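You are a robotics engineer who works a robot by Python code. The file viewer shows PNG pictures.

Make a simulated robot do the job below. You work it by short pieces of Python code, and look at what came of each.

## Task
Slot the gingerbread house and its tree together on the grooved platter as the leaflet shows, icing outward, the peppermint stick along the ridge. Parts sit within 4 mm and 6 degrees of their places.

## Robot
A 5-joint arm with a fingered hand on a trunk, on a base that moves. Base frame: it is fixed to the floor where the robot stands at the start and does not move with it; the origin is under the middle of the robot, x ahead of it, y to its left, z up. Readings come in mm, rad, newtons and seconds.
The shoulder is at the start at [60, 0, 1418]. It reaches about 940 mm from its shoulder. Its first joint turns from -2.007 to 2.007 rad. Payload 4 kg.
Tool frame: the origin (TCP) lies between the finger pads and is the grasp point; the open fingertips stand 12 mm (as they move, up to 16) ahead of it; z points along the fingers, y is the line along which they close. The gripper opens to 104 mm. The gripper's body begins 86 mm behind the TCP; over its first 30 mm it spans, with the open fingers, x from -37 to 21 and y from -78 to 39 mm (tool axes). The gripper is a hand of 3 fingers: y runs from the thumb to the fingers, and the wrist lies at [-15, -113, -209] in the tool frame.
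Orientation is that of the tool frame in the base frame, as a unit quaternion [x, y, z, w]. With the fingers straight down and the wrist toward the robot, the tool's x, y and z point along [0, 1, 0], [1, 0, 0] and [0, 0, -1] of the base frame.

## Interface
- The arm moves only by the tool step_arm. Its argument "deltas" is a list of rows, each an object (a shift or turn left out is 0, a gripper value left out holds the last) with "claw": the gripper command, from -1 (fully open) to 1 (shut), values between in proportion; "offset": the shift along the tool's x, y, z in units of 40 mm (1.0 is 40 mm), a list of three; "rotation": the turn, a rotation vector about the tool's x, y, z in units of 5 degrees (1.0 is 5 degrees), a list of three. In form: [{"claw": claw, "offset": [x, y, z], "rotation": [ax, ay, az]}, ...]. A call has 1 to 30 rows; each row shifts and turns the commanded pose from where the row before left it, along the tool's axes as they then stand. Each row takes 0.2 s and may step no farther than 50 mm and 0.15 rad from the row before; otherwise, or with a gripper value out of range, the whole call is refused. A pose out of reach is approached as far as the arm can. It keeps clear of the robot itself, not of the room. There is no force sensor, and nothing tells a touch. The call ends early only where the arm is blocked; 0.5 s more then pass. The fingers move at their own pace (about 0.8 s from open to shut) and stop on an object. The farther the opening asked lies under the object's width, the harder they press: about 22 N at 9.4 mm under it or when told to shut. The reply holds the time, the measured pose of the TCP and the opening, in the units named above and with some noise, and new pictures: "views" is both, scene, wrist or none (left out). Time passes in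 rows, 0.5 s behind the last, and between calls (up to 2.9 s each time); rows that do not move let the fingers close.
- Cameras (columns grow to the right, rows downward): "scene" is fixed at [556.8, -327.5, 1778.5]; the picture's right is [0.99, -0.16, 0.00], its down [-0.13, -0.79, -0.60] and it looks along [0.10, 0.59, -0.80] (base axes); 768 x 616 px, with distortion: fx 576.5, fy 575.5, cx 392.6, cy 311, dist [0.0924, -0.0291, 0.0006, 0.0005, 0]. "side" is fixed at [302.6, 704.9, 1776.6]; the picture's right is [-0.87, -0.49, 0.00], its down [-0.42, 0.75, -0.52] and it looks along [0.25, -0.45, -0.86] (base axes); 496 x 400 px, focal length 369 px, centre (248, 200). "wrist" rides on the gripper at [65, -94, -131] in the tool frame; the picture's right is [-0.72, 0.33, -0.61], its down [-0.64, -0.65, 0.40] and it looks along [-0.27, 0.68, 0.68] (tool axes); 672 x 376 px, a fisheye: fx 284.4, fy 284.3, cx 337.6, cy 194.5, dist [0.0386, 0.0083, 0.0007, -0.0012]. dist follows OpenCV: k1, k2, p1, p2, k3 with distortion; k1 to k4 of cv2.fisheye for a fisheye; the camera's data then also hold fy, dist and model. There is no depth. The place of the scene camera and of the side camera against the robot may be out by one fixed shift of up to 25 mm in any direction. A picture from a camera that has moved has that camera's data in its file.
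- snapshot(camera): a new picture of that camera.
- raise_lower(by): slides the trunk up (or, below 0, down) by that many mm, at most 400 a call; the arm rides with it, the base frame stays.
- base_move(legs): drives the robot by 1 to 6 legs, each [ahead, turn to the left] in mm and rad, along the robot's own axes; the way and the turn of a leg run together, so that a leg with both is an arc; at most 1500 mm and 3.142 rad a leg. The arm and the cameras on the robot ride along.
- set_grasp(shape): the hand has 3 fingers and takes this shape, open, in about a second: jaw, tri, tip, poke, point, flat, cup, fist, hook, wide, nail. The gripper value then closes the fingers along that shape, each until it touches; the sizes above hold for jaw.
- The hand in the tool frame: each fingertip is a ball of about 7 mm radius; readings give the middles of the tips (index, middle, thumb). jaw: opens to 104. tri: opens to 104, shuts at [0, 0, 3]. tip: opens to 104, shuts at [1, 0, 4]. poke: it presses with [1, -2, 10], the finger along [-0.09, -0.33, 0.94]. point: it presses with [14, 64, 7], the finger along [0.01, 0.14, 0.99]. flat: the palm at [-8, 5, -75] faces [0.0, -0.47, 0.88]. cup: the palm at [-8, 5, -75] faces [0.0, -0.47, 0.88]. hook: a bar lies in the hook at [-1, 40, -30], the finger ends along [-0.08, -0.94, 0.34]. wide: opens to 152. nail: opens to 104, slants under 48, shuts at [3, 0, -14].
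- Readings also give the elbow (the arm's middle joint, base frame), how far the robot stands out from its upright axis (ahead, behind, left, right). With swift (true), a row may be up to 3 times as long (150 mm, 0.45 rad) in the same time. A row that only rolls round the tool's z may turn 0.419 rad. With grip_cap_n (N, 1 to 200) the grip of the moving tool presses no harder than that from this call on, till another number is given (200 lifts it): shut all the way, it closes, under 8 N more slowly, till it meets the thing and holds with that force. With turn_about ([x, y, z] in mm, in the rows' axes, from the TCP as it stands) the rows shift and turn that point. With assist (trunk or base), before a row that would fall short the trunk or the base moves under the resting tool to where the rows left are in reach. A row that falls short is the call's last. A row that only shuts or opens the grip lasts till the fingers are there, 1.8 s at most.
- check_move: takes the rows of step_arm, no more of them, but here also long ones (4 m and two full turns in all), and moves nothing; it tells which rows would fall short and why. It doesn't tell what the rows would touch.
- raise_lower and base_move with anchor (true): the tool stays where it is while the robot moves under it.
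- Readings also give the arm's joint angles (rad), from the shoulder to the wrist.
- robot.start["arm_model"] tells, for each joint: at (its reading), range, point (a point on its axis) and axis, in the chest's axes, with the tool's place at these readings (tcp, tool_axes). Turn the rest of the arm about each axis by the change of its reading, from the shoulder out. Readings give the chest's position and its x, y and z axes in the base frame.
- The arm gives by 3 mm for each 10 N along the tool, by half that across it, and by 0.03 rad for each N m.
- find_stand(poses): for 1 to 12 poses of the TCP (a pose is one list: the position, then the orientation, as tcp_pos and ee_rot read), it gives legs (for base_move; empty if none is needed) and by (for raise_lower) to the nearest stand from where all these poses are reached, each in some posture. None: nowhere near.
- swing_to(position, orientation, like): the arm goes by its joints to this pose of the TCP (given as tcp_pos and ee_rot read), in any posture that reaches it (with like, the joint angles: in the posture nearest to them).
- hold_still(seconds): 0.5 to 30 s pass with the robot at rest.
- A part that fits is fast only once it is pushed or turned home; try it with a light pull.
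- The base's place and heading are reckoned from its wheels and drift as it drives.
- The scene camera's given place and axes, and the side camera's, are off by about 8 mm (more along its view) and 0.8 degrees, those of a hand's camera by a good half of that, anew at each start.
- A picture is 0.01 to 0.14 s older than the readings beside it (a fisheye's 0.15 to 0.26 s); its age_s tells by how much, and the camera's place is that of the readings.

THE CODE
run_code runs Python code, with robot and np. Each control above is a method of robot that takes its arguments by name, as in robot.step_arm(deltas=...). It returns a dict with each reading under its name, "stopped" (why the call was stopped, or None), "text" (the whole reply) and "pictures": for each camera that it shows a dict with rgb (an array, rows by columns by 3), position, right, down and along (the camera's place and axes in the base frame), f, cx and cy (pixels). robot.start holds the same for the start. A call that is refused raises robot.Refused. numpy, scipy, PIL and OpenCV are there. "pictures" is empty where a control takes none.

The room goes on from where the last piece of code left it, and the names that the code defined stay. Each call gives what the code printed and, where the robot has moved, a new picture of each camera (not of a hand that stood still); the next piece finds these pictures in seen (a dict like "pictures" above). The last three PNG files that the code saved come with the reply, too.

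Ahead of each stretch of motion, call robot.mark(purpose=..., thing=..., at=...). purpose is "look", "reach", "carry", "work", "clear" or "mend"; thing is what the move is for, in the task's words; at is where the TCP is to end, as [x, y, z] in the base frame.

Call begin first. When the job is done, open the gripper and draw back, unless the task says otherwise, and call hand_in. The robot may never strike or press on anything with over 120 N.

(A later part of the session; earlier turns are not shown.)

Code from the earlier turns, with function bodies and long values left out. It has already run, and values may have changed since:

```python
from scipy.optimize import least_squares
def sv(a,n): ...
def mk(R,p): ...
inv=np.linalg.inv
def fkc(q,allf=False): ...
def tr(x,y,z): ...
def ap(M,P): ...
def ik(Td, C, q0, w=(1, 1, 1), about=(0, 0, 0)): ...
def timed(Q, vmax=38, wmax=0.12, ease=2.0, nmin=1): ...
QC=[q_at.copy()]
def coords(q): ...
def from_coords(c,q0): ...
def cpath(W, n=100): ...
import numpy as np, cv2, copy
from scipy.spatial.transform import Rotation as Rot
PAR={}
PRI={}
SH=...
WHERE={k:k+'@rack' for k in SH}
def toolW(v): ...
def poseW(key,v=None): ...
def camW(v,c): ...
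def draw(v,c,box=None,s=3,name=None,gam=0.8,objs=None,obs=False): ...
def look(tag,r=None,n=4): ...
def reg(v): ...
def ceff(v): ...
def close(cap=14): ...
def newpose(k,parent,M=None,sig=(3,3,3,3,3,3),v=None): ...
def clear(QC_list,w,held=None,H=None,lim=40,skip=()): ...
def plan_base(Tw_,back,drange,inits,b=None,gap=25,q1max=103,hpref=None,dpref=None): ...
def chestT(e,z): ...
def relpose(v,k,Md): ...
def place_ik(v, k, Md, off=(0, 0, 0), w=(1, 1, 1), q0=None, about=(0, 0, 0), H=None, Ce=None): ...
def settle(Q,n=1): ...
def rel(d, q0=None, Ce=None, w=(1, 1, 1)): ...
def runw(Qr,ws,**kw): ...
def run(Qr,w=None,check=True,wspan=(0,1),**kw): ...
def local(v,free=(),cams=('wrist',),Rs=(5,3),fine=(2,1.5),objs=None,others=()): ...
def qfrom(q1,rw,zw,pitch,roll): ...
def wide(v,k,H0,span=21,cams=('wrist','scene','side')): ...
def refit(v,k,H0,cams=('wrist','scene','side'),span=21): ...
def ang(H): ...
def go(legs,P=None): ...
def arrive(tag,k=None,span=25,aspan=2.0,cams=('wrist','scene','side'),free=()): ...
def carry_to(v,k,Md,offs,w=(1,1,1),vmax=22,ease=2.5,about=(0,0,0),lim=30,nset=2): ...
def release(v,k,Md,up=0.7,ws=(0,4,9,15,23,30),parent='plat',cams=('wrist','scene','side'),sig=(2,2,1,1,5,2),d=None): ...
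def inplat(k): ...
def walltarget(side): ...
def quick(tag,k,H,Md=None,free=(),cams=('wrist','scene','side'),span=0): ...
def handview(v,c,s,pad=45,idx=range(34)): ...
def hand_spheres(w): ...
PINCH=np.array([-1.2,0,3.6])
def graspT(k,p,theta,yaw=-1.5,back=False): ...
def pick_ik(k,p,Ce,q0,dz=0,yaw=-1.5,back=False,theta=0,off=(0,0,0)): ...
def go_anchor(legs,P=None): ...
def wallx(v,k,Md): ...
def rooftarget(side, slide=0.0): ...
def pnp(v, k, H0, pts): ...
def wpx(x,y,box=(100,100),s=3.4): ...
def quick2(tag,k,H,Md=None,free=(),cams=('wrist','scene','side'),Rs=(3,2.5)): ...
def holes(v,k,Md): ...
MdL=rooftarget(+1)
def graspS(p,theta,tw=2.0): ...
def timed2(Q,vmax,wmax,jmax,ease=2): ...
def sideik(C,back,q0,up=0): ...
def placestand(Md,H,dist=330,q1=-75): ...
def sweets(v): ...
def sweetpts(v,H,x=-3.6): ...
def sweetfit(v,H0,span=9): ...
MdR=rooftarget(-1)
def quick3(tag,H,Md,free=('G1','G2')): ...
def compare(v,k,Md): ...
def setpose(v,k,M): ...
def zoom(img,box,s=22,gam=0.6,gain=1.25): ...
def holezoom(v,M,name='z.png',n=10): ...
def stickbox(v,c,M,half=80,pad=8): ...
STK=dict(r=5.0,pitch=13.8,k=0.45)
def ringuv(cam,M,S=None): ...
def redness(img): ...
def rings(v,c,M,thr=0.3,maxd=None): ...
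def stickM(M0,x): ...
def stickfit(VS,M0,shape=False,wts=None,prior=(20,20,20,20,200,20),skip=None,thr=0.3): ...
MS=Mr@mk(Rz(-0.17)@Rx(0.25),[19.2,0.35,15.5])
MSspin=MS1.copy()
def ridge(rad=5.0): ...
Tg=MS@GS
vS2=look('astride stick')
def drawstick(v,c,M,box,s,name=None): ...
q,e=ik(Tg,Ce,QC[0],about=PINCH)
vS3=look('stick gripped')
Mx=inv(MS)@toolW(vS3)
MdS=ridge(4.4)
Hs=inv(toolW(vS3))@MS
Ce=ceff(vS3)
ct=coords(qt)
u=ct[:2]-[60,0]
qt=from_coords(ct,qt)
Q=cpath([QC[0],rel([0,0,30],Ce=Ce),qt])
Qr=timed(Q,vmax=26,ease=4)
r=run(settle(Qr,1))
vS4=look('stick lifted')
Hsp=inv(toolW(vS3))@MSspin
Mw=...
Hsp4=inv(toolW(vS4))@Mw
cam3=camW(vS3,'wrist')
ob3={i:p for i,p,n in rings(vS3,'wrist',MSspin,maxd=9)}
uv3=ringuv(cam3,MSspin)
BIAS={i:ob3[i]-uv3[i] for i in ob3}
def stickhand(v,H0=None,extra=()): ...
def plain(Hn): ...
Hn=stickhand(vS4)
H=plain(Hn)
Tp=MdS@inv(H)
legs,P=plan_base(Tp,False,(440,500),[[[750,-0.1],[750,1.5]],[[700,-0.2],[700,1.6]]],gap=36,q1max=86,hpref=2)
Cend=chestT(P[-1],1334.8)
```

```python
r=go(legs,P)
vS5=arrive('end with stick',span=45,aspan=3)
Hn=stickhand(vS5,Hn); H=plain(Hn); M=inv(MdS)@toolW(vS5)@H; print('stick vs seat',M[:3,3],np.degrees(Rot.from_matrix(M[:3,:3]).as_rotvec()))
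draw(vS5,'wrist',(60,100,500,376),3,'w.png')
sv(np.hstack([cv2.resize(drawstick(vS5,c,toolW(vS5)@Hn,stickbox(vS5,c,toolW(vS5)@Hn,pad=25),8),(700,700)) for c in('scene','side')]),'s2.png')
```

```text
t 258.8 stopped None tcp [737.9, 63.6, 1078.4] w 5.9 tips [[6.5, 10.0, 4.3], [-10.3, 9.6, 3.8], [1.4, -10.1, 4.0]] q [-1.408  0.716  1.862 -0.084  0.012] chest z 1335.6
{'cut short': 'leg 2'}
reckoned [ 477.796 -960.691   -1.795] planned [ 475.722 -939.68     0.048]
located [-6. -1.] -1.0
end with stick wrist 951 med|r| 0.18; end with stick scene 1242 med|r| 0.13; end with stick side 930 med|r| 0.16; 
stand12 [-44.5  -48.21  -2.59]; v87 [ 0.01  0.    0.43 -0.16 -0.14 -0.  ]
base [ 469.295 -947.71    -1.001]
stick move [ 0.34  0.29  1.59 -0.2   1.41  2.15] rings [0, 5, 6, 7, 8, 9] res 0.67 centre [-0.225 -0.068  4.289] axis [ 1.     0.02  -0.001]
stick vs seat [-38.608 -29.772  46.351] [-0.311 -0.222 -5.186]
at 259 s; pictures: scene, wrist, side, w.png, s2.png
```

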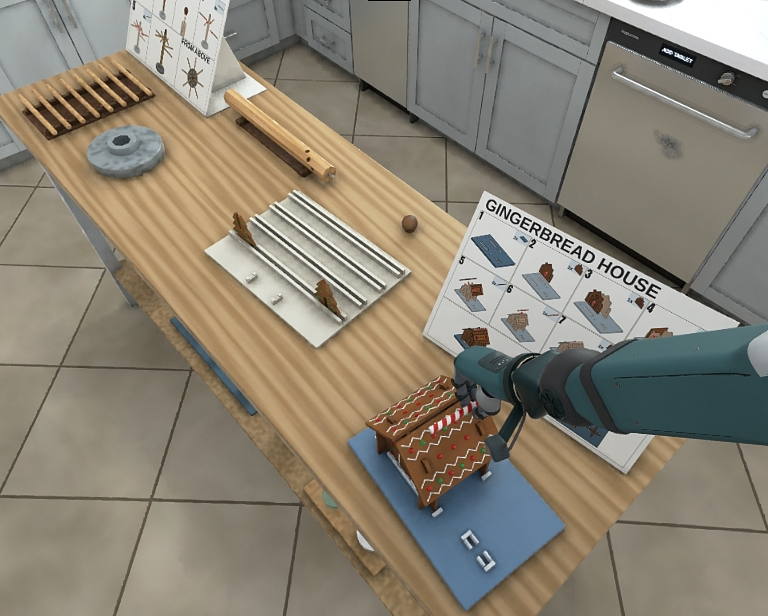

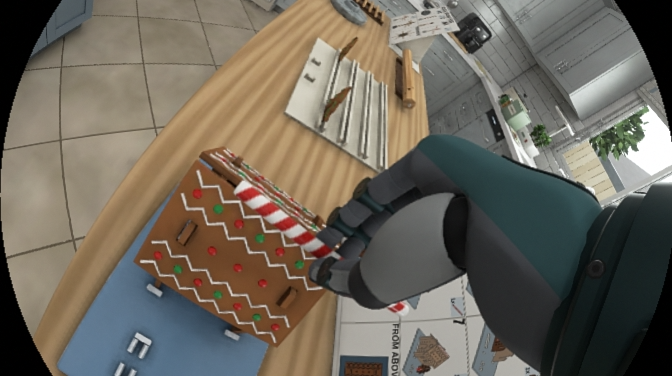

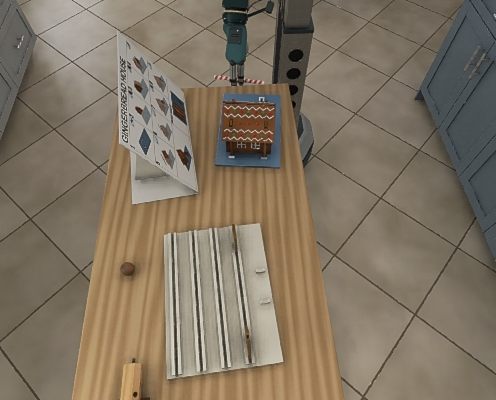

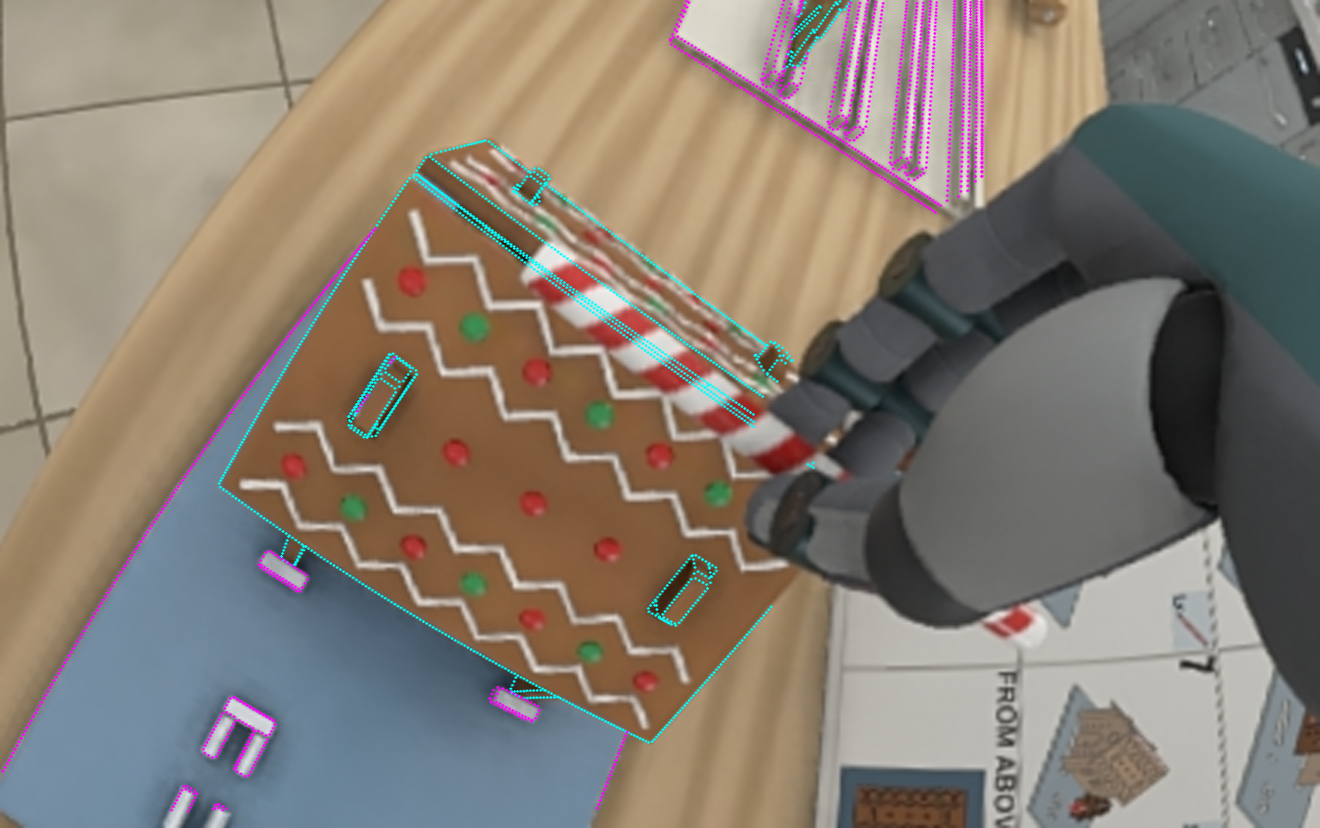

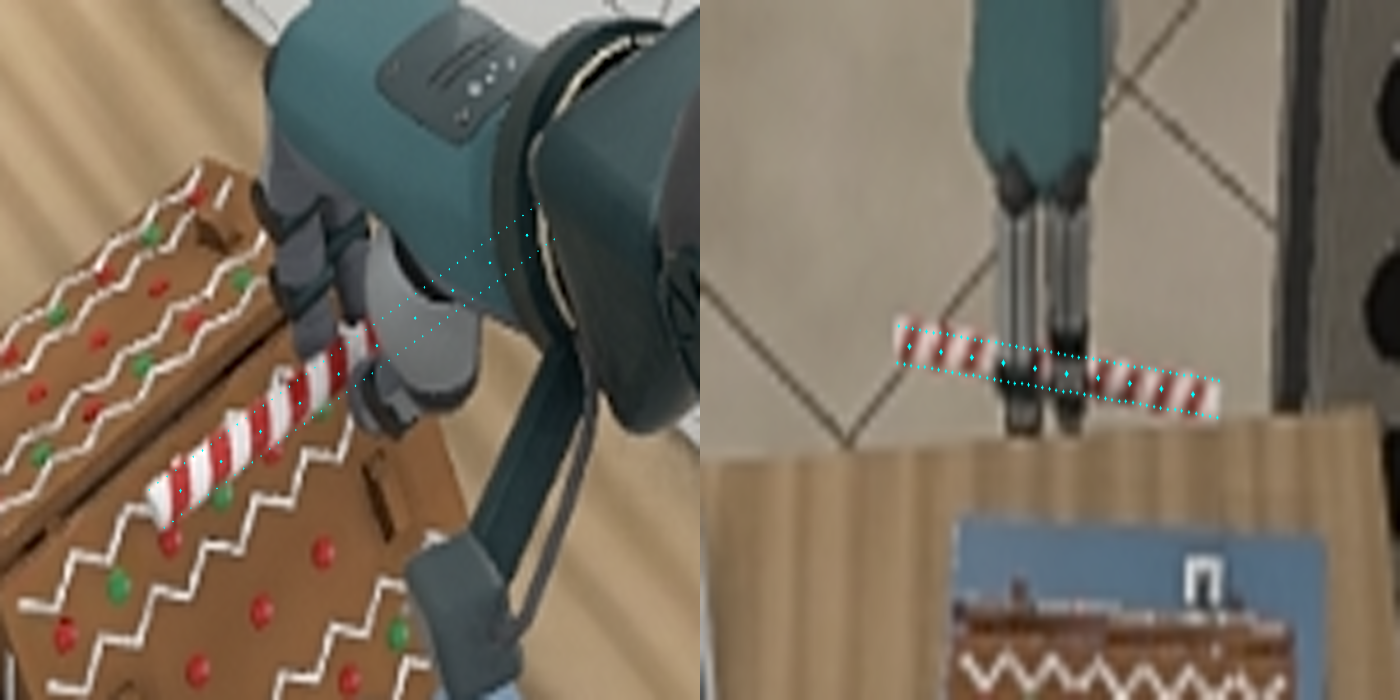

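```python
F=[newpose(j,'plat',v=vS5,sig=(.5,1,1,.7,.4,.4)) for j in('R1','R2')]; PRI['v%d'%vS5['id']][1][:]=[2,2,2,.4,.4,.4]; local(vS5,free=F,cams=('wrist',),Rs=(2.5,2))
print(relpose(vS5,'R1',MdL),relpose(vS5,'R2',MdR)); MdS=ridge(4.4)
Hn=stickhand(vS4) if False else stickM(Hsp,np.array([0.4,0.2,0.9,-0.6,0,2.0])); H=plain(Hn)@tr(0,-1.2,0)
def stick_ik(v,off,q0,H,w=(1,0.3,2)):
    return place_ik(v,None,MdS,off,w,q0,H=H)
qa,e=stick_ik(vS5,(-8,-5,32),QC[0],H); qb,e=stick_ik(vS5,(0,0,9),qa,H); print(qb,e)
Q=cpath([QC[0],qa,qb]); Ce=ceff(vS5); print(clear([(q,Ce) for q in Q],8,lim=30)); Qr=timed(Q,vmax=11,ease=2); print(len(Qr))
r=run(settle(Qr,2))
vS6=look('stick over ridge'); PAR['v%d'%vS6['id']][:]=PAR['v%d'%vS5['id']]; PRI['v%d'%vS6['id']][1][:]=[3,3,3,.4,.4,.4]; local(vS6,free=[],cams=('wrist',),Rs=(4,2.5))
def stickreport(v,Hn):
    M=inv(MdS)@toolW(v)@plain(Hn)@tr(0,-1.2,0); print('stick vs seat',M[:3,3],np.degrees(Rot.from_matrix(M[:3,:3]).as_rotvec()),'ends',ap(M,np.array([[0,68,0],[0,-68,0]])).round(1).tolist())
Hn6=stickhand(vS6,Hn); stickreport(vS6,Hn6)
a=draw(vS6,'wrist',(160,130,460,376),4); b_=drawstick(vS6,'wrist',toolW(vS6)@Hn6,(160,130,460,376),4); sv(np.minimum(a,255)//2+b_//2,'w.png')
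sv(np.hstack([cv2.resize(drawstick(vS6,c,toolW(vS6)@Hn6,stickbox(vS6,c,toolW(vS6)@Hn6,pad=25),8),(700,700)) for c in('scene','side')]),'s2.png')
```

```text
end with stick wrist 953 med|r| 0.15; 
R1@plat111 [ 0.05  0.31 -0.13  0.12 -0.57 -0.23]; R2@plat112 [ 0.54 -0.16  0.33 -0.05 -0.08 -0.1 ]; v87 [-0.04  0.55  0.45 -0.13 -0.14 -0.  ]
[ 0.476  0.369 -1.015 -0.13  -1.002 -0.152] [ 0.161  0.223  0.187  0.589 -0.045 -0.566]
ridge [[-60.     0.83 157.2 ]
 [ 60.    -0.15 156.26]] [ -0.6    0.34 156.73]
[-1.462  0.873  1.685 -0.058 -0.024] [ 0.     0.001 -0.    -0.966  0.026 -0.169]
{'hand-R1': (4.4, 99, 0), 'hand-R2': (5.6, 99, 22)}
10
t 261.2 stopped None tcp [689.8, 80.1, 1039.9] w 6.0 tips [[6.5, 10.0, 4.3], [-10.3, 9.6, 3.8], [1.5, -11.2, 2.8]] q [-1.466  0.873  1.681 -0.052 -0.024] chest z 1335.5
 q err (deg) [-0.231  0.025 -0.231  0.323 -0.026]
stick over ridge wrist 930 med|r| 0.22; 
v88 [-0.27  0.1   1.39 -0.14 -0.24 -0.21]
stick move [ 0.51  0.58  0.98 -0.76  2.98  1.59] rings [0, 5, 6, 7, 8, 9] res 0.98 centre [ 0.065 -0.312  3.705] axis [ 1.     0.009 -0.01 ]
stick vs seat [-0.279  1.844  9.481] [-1.057  0.27   0.694] ends [[-1.1, 69.8, 8.2], [0.5, -66.1, 10.7]]
at 261 s; pictures: scene, wrist, side, w.png, s2.png
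```

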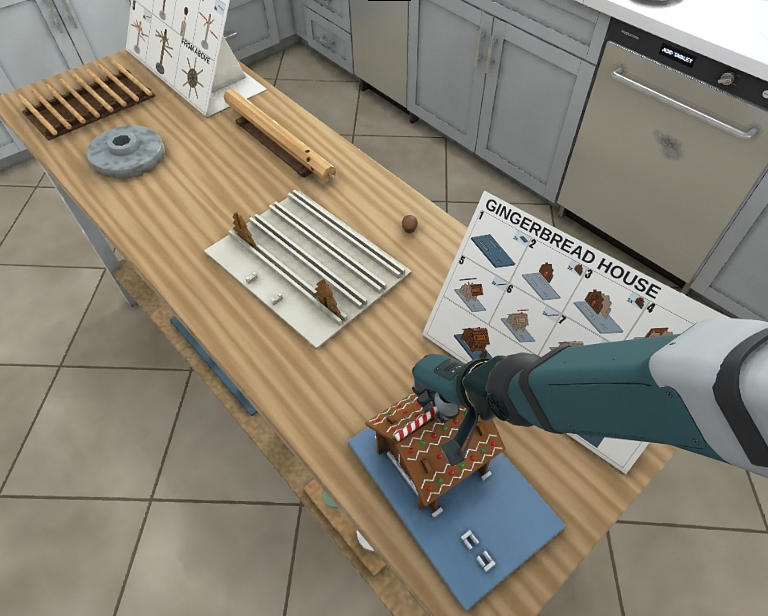

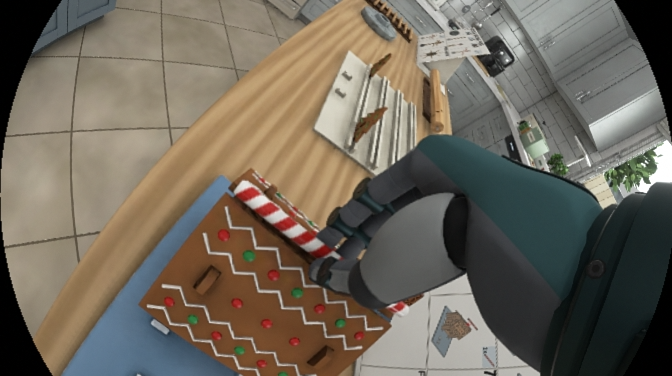

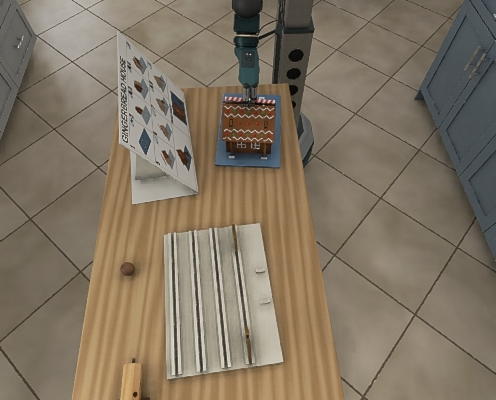

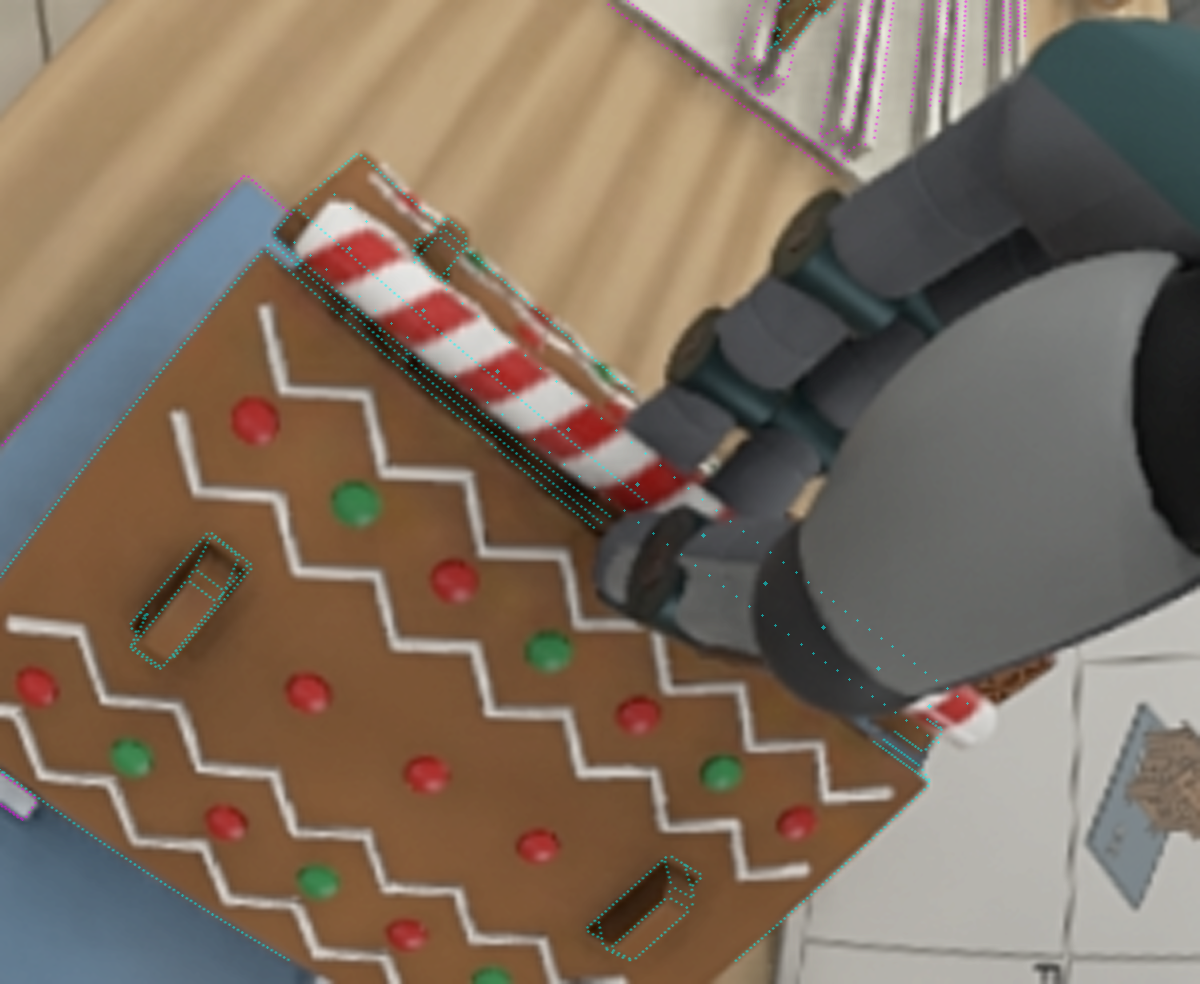

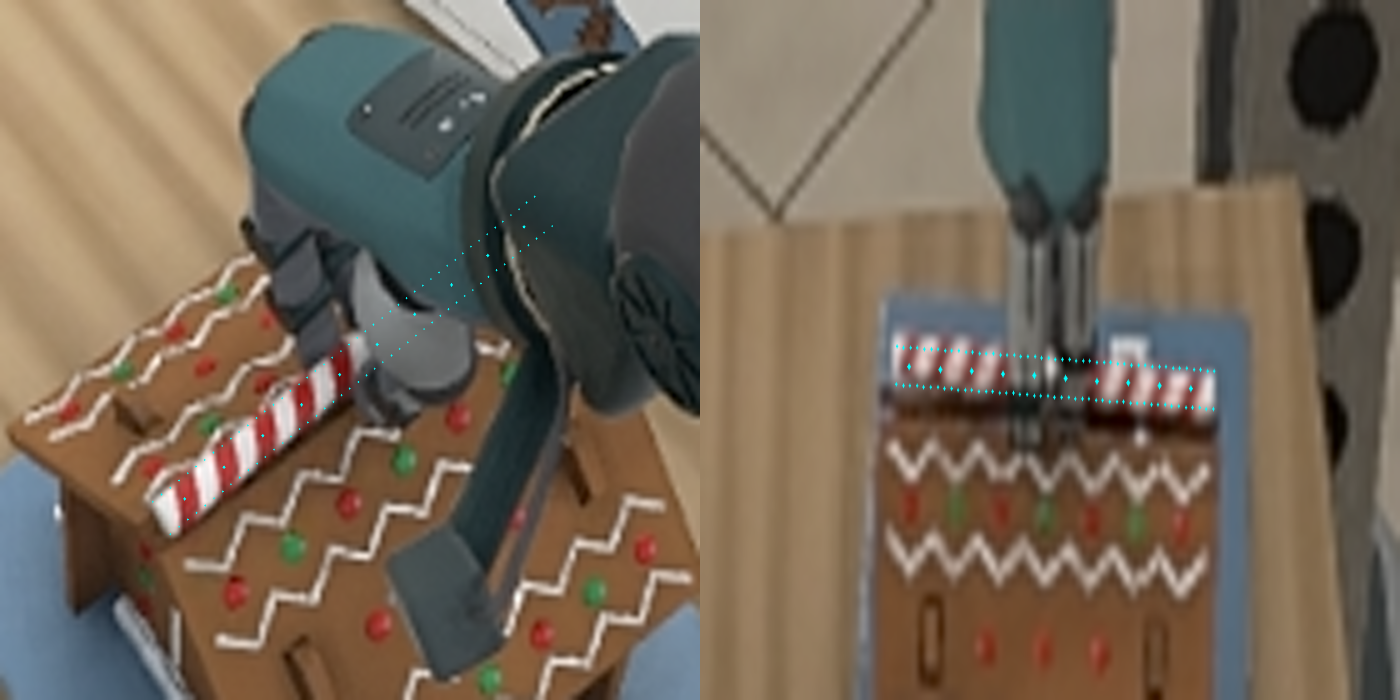

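```python
img=np.mean([np.asarray(robot.snapshot(camera='side')['pictures']['side']['rgb'],np.float32) for i in range(8)],0)
box=(215,88,285,118); s=24; a=zoom(img,box,s,0.8,1.1); cam=camW(vS6,'side'); b_=a.copy()
def dots(a,cam,P_,box,s,col,rad=2):
    for p in (cam.proj(P_)-np.array(box[:2])+.5)*s-.5: cv2.circle(a,(int(p[0]),int(p[1])),rad,col,-1)
Mw=toolW(vS6)@Hn6; t=np.arange(-5,5.1,1)
for y in(-70,70): dots(b_,cam,ap(Mw,np.c_[0*t,y+0*t,t]),box,s,(0,255,255)); dots(b_,cam,ap(Mw,np.c_[t,y+0*t,0*t]),box,s,(0,255,255))
dots(b_,cam,ringuv and ap(Mw,np.c_[np.zeros(10),(np.arange(10)-4.5)*13.57,np.zeros(10)]),box,s,(0,255,255))
for y in(-75.4,75.4): dots(b_,cam,ap(poseW(WHERE['R1']),np.c_[-2.8+0*t,y+0*t,95+2*t]),box,s,(255,255,0))
sv(np.vstack([a,b_]),'z.png'); print((inv(MdS)@Mw)[:3,3],(inv(MdS)@poseW(WHERE['R1']))[:3,3],(inv(MdS)@poseW(WHERE['R2']))[:3,3])
```

```text
[-0.293  3.044  9.459] [ 76.259  -0.115 -78.945] [-77.247  -0.674 -77.969]
at 261 s; pictures: z.png
```

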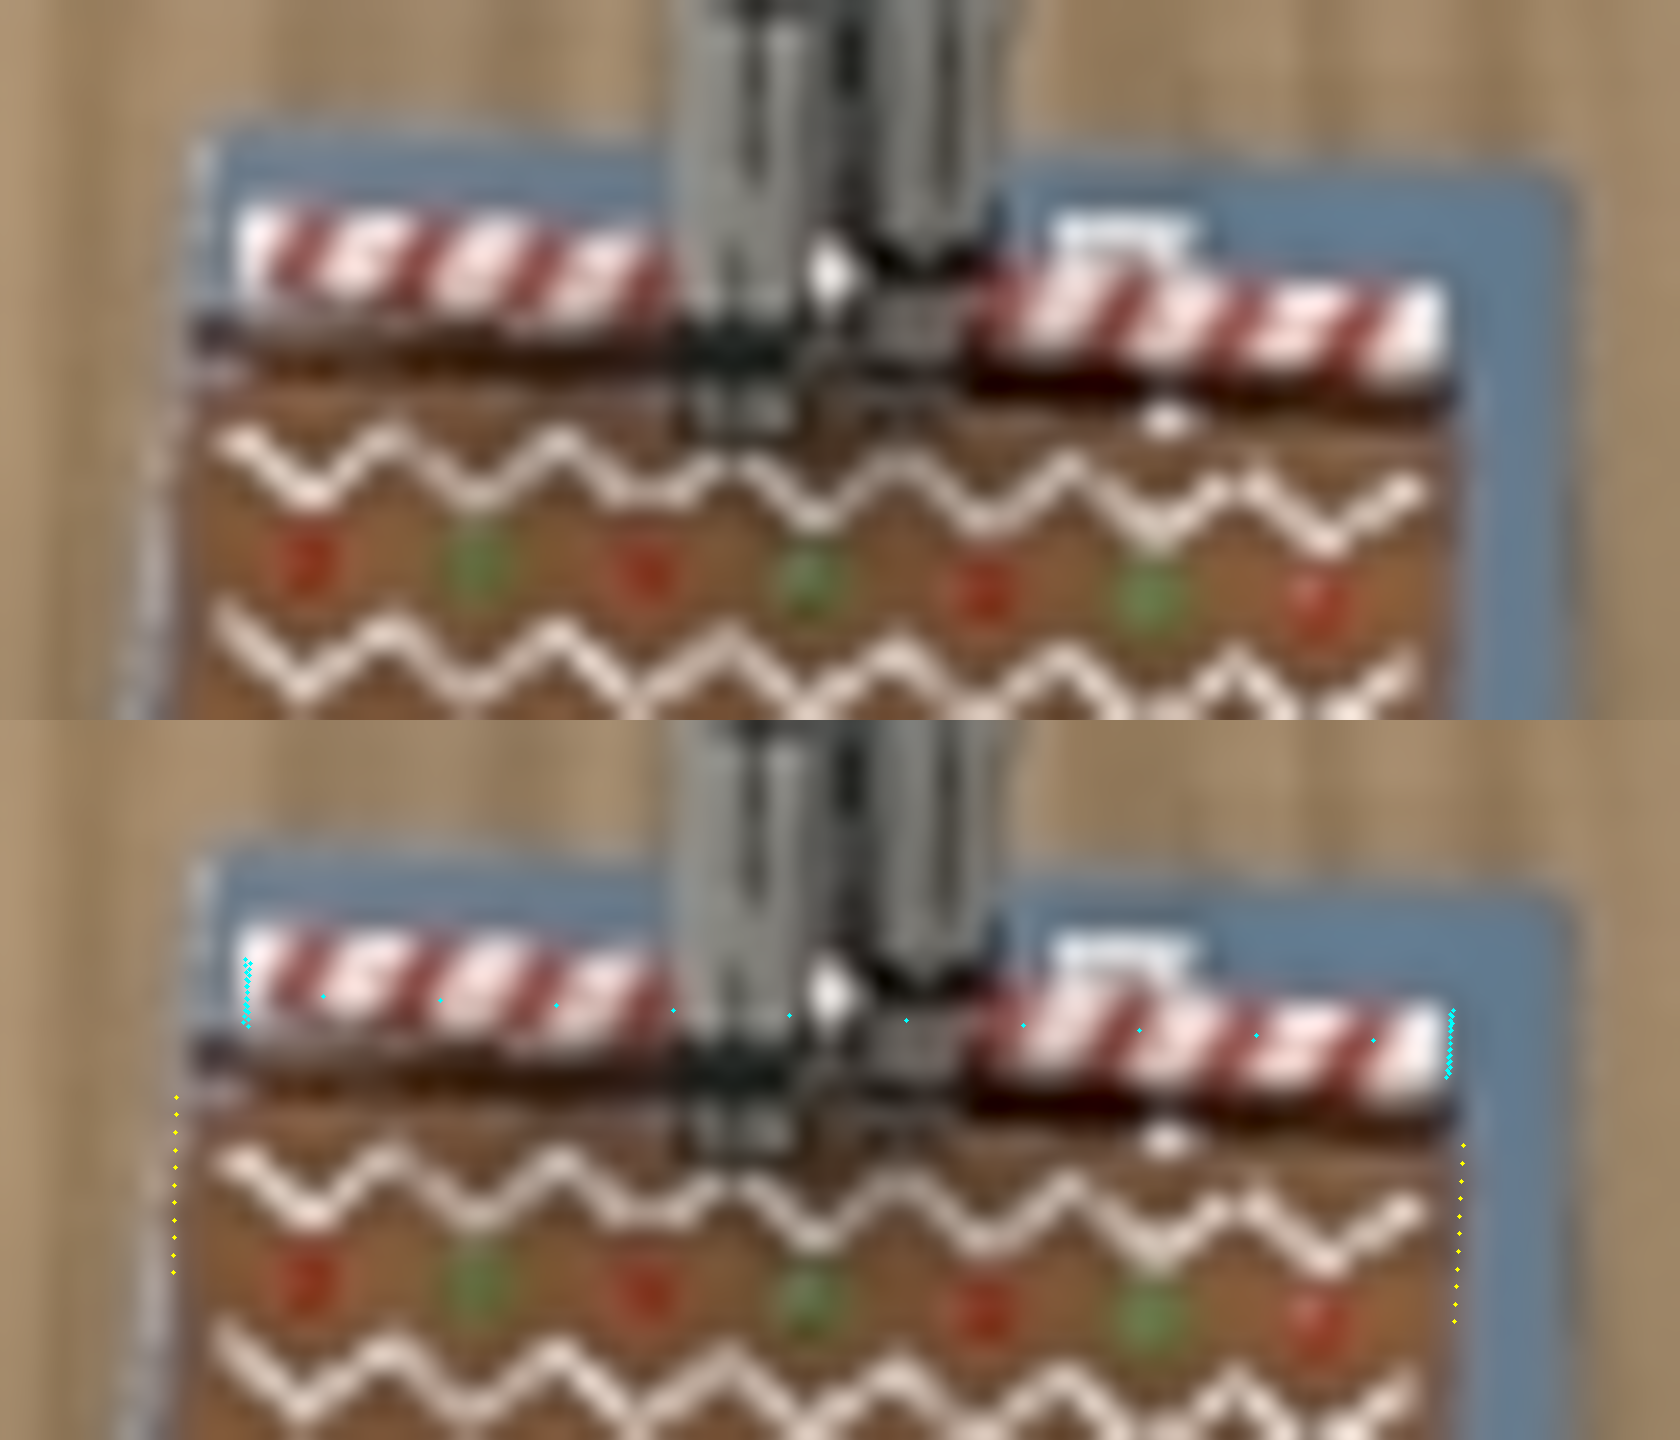

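```python
Ce=ceff(vS6); Rs_=MdS[:3,:3]
qa=rel(Rs_@np.array([0.7,-2.0,-3]),Ce=Ce); qb=rel(Rs_@np.array([0.7,-2.1,-8.3]),Ce=Ce)
Qr=timed(cpath([QC[0],qa,qb]),vmax=3,ease=1.2); r=run(settle(Qr,2))
vS7=look('stick in groove'); PAR['v%d'%vS7['id']][:]=PAR['v%d'%vS6['id']]; PRI['v%d'%vS7['id']][1][:]=[3,3,3,.4,.4,.4]; local(vS7,free=[],cams=('wrist',),Rs=(4,2.5))
Hn7=stickhand(vS7,Hn6); stickreport(vS7,Hn7)
sv(zoom(vS7['wrist']['rgb'],(190,150,440,350),4.5,0.85,1),'w.png')
img=np.mean([np.asarray(robot.snapshot(camera='side')['pictures']['side']['rgb'],np.float32) for i in range(6)],0)
a=zoom(img,box,s,0.8,1.1); cam=camW(vS7,'side')
for y in(-70,70): dots(a,cam,ap(MdS,np.c_[0*t,y+0*t,t]),box,s,(0,255,255))
dots(a,cam,ap(MdS,np.c_[np.zeros(10),(np.arange(10)-4.5)*13.57,np.zeros(10)]),box,s,(0,255,255)); sv(a,'z.png')
```

```text
t 262.7 stopped None tcp [693.2, 84.3, 1032.5] w 6.2 tips [[7.4, 9.2, 3.9], [-10.3, 9.6, 3.8], [0.5, -10.5, 2.2]] q [-1.461  0.892  1.672 -0.065 -0.028] chest z 1335.6
 q err (deg) [-0.119 -0.047 -0.227  0.218 -0.112]
stick in groove wrist 943 med|r| 0.18; 
v89 [-0.76  0.03 -0.17 -0.12 -0.17 -0.14]
stick move [ 0.68  0.65  1.44 -3.28  3.1   0.38] rings [0, 5, 6, 7, 8, 9] res 0.78 centre [ 0.131 -0.433  4.174] axis [ 0.999 -0.017 -0.051]
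stick vs seat [ 0.782 -0.963  0.687] [1.302 0.225 2.062] ends [[-1.7, 67.0, 2.2], [3.2, -68.9, -0.9]]
at 263 s; pictures: scene, wrist, side, w.png, z.png
```

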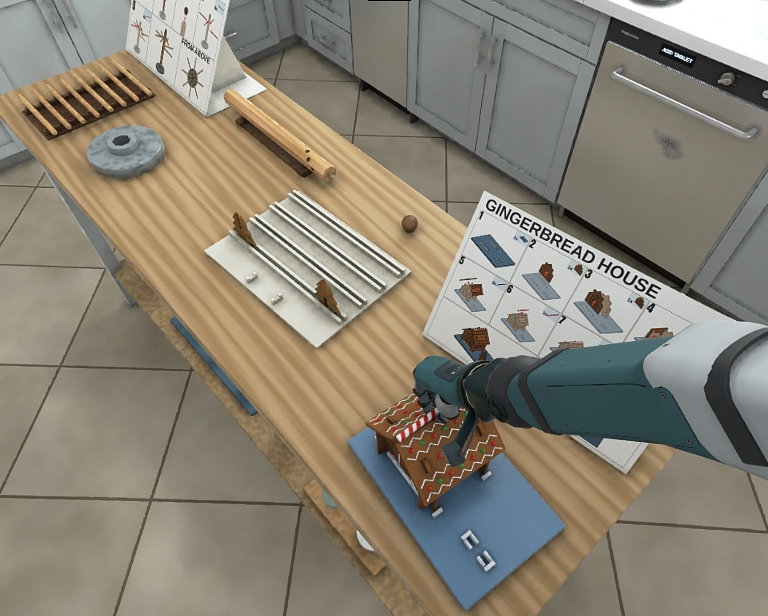

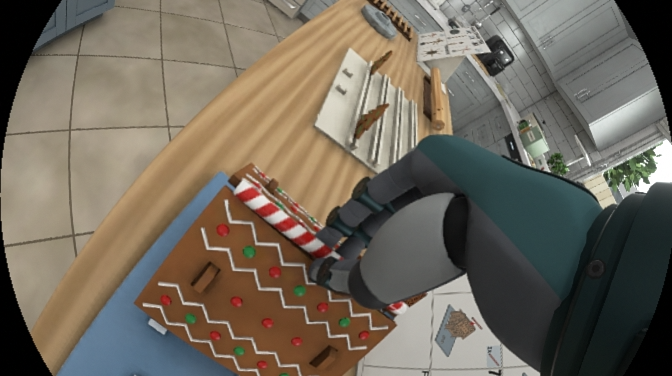

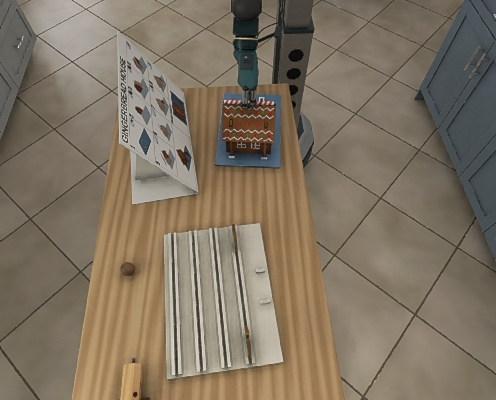

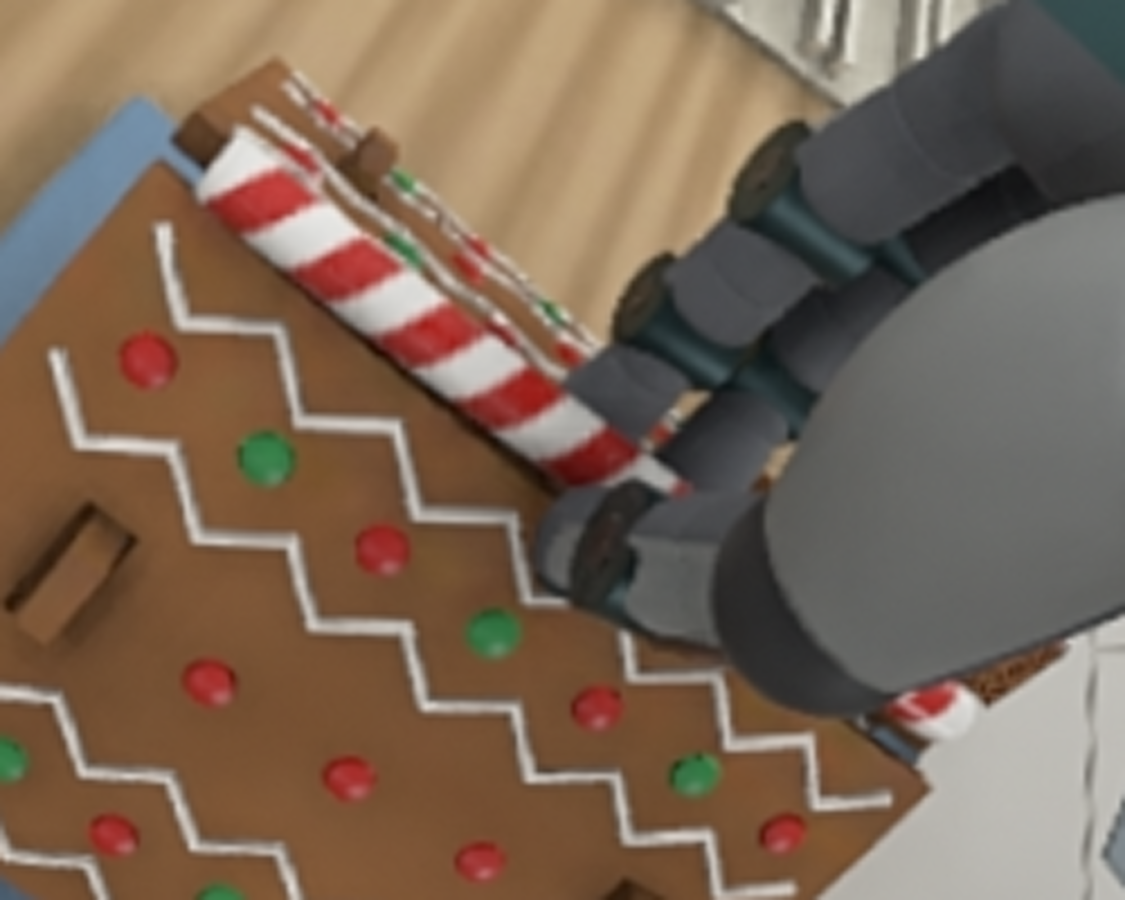

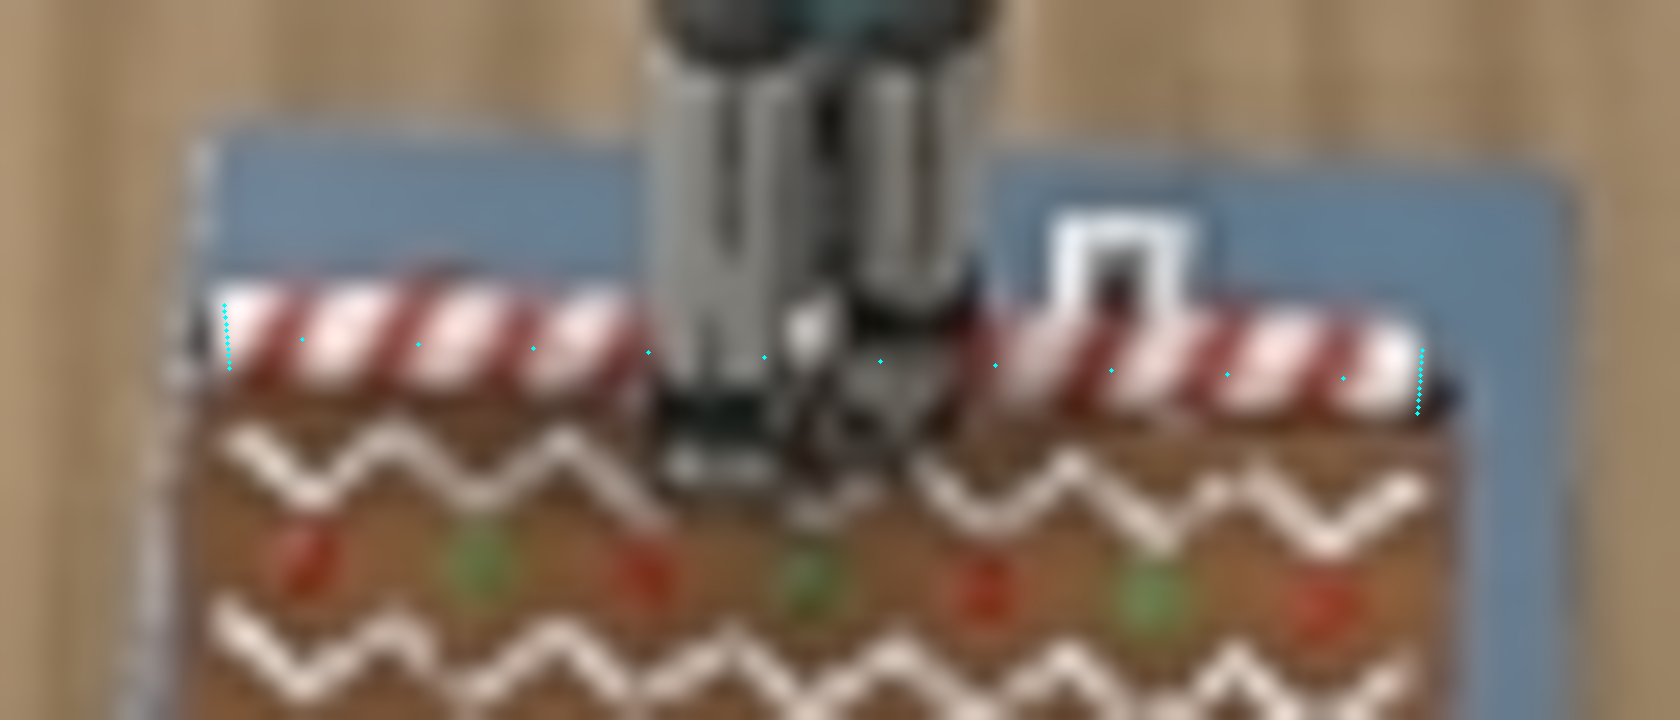

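```python
robot.mark(purpose='clear',thing='peppermint stick',at=(toolW(vS7)[:3,3]+[0,0,50]).tolist())
q1=rel([0,0,-0.4],Ce=ceff(vS7))
r=runw([QC[0]]+[q1]*6,(3,7,10.5,14,19,26))
vS8=look('stick released'); PAR['v%d'%vS8['id']][:]=PAR['v%d'%vS7['id']]; local(vS8,free=[],cams=('wrist',),Rs=(4,2.5))
drawstick(vS8,'wrist',MdS,(190,150,440,350),4.5,'w.png')
img=np.mean([np.asarray(robot.snapshot(camera='side')['pictures']['side']['rgb'],np.float32) for i in range(6)],0)
a=zoom(img,box,s,0.8,1.1); cam=camW(vS8,'side')
for y in(-70,70): dots(a,cam,ap(MdS,np.c_[0*t,y+0*t,t]),box,s,(0,255,255))
dots(a,cam,ap(MdS,np.c_[np.zeros(10),(np.arange(10)-4.5)*13.57,np.zeros(10)]),box,s,(0,255,255)); sv(a,'z.png')
print(SH['TA'](),SH['TB'](),PAR['tree'],PAR['tgroove'],PAR['groove'])
```

```text
t 264.9 stopped None tcp [693.4, 84.0, 1032.1] w 24.8 tips [[6.1, 20.3, 4.6], [-11.7, 20.0, 4.5], [0.3, -21.5, 2.9]] q [-1.461  0.892  1.672 -0.063 -0.028] chest z 1335.6
stick released wrist 936 med|r| 0.20; 
v90 [-0.88  0.3  -0.52 -0.05 -0.12 -0.12]
[(np.float64(-2.816515244543456), np.float64(2.816515244543456), [array([[ 21.813,   0.   ],
       [ 21.813,  20.171],
       [ 36.685,  20.171],
       [ 21.31 ,  43.619],
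       [ 29.1  ,  43.619],
       [ 13.974,  65.78 ],
       [ 21.224,  65.78 ],
       [  8.056,  86.829],
       [  3.924,  86.829],
       [  3.924,  45.067],
       [ -3.924,  45.067],
       [ -3.924,  86.829],
       [ -8.056,  86.829],
       [-21.224,  65.78 ],
       [-13.974,  65.78 ],
       [-29.1  ,  43.619],
       [-21.31 ,  43.619],
       [-36.685,  20.171],
       [-21.813,  20.171],
       [-21.813,   0.   ]])], 1)] [(np.float64(-2.816515244543456), np.float64(2.816515244543456), [array([[  3.924,  45.067],
       [  3.924,   0.   ],
       [ 21.813,   0.   ],
       [ 21.813,  20.171],
       [ 36.685,  20.171],
       [ 21.31 ,  43.619],
       [ 29.1  ,  43.619],
       [ 13.974,  65.78 ],
       [ 21.224,  65.78 ],
       [  8.056,  86.829],
       [  3.716,  86.829],
       [  0.   ,  94.932],
       [ -3.716,  86.829],
       [ -8.056,  86.829],
       [-21.224,  65.78 ],
       [-13.974,  65.78 ],
       [-29.1  ,  43.619],
       [-21.31 ,  43.619],
       [-36.685,  20.171],
       [-21.813,  20.171],
       [-21.813,   0.   ],
       [ -3.924,   0.   ],
       [ -3.924,  45.067]])], 1)] [21.813 20.171 36.685 21.31  43.619 29.1   13.974 65.78  21.224  8.056 86.829 45.067  3.716 94.932] [ -34.958 -154.53     7.      23.      22.824] [49.783  3.7    5.    10.3   45.    74.618  5.932  8.829  7.666]
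at 265 s; pictures: scene, wrist, side, w.png, z.png
```

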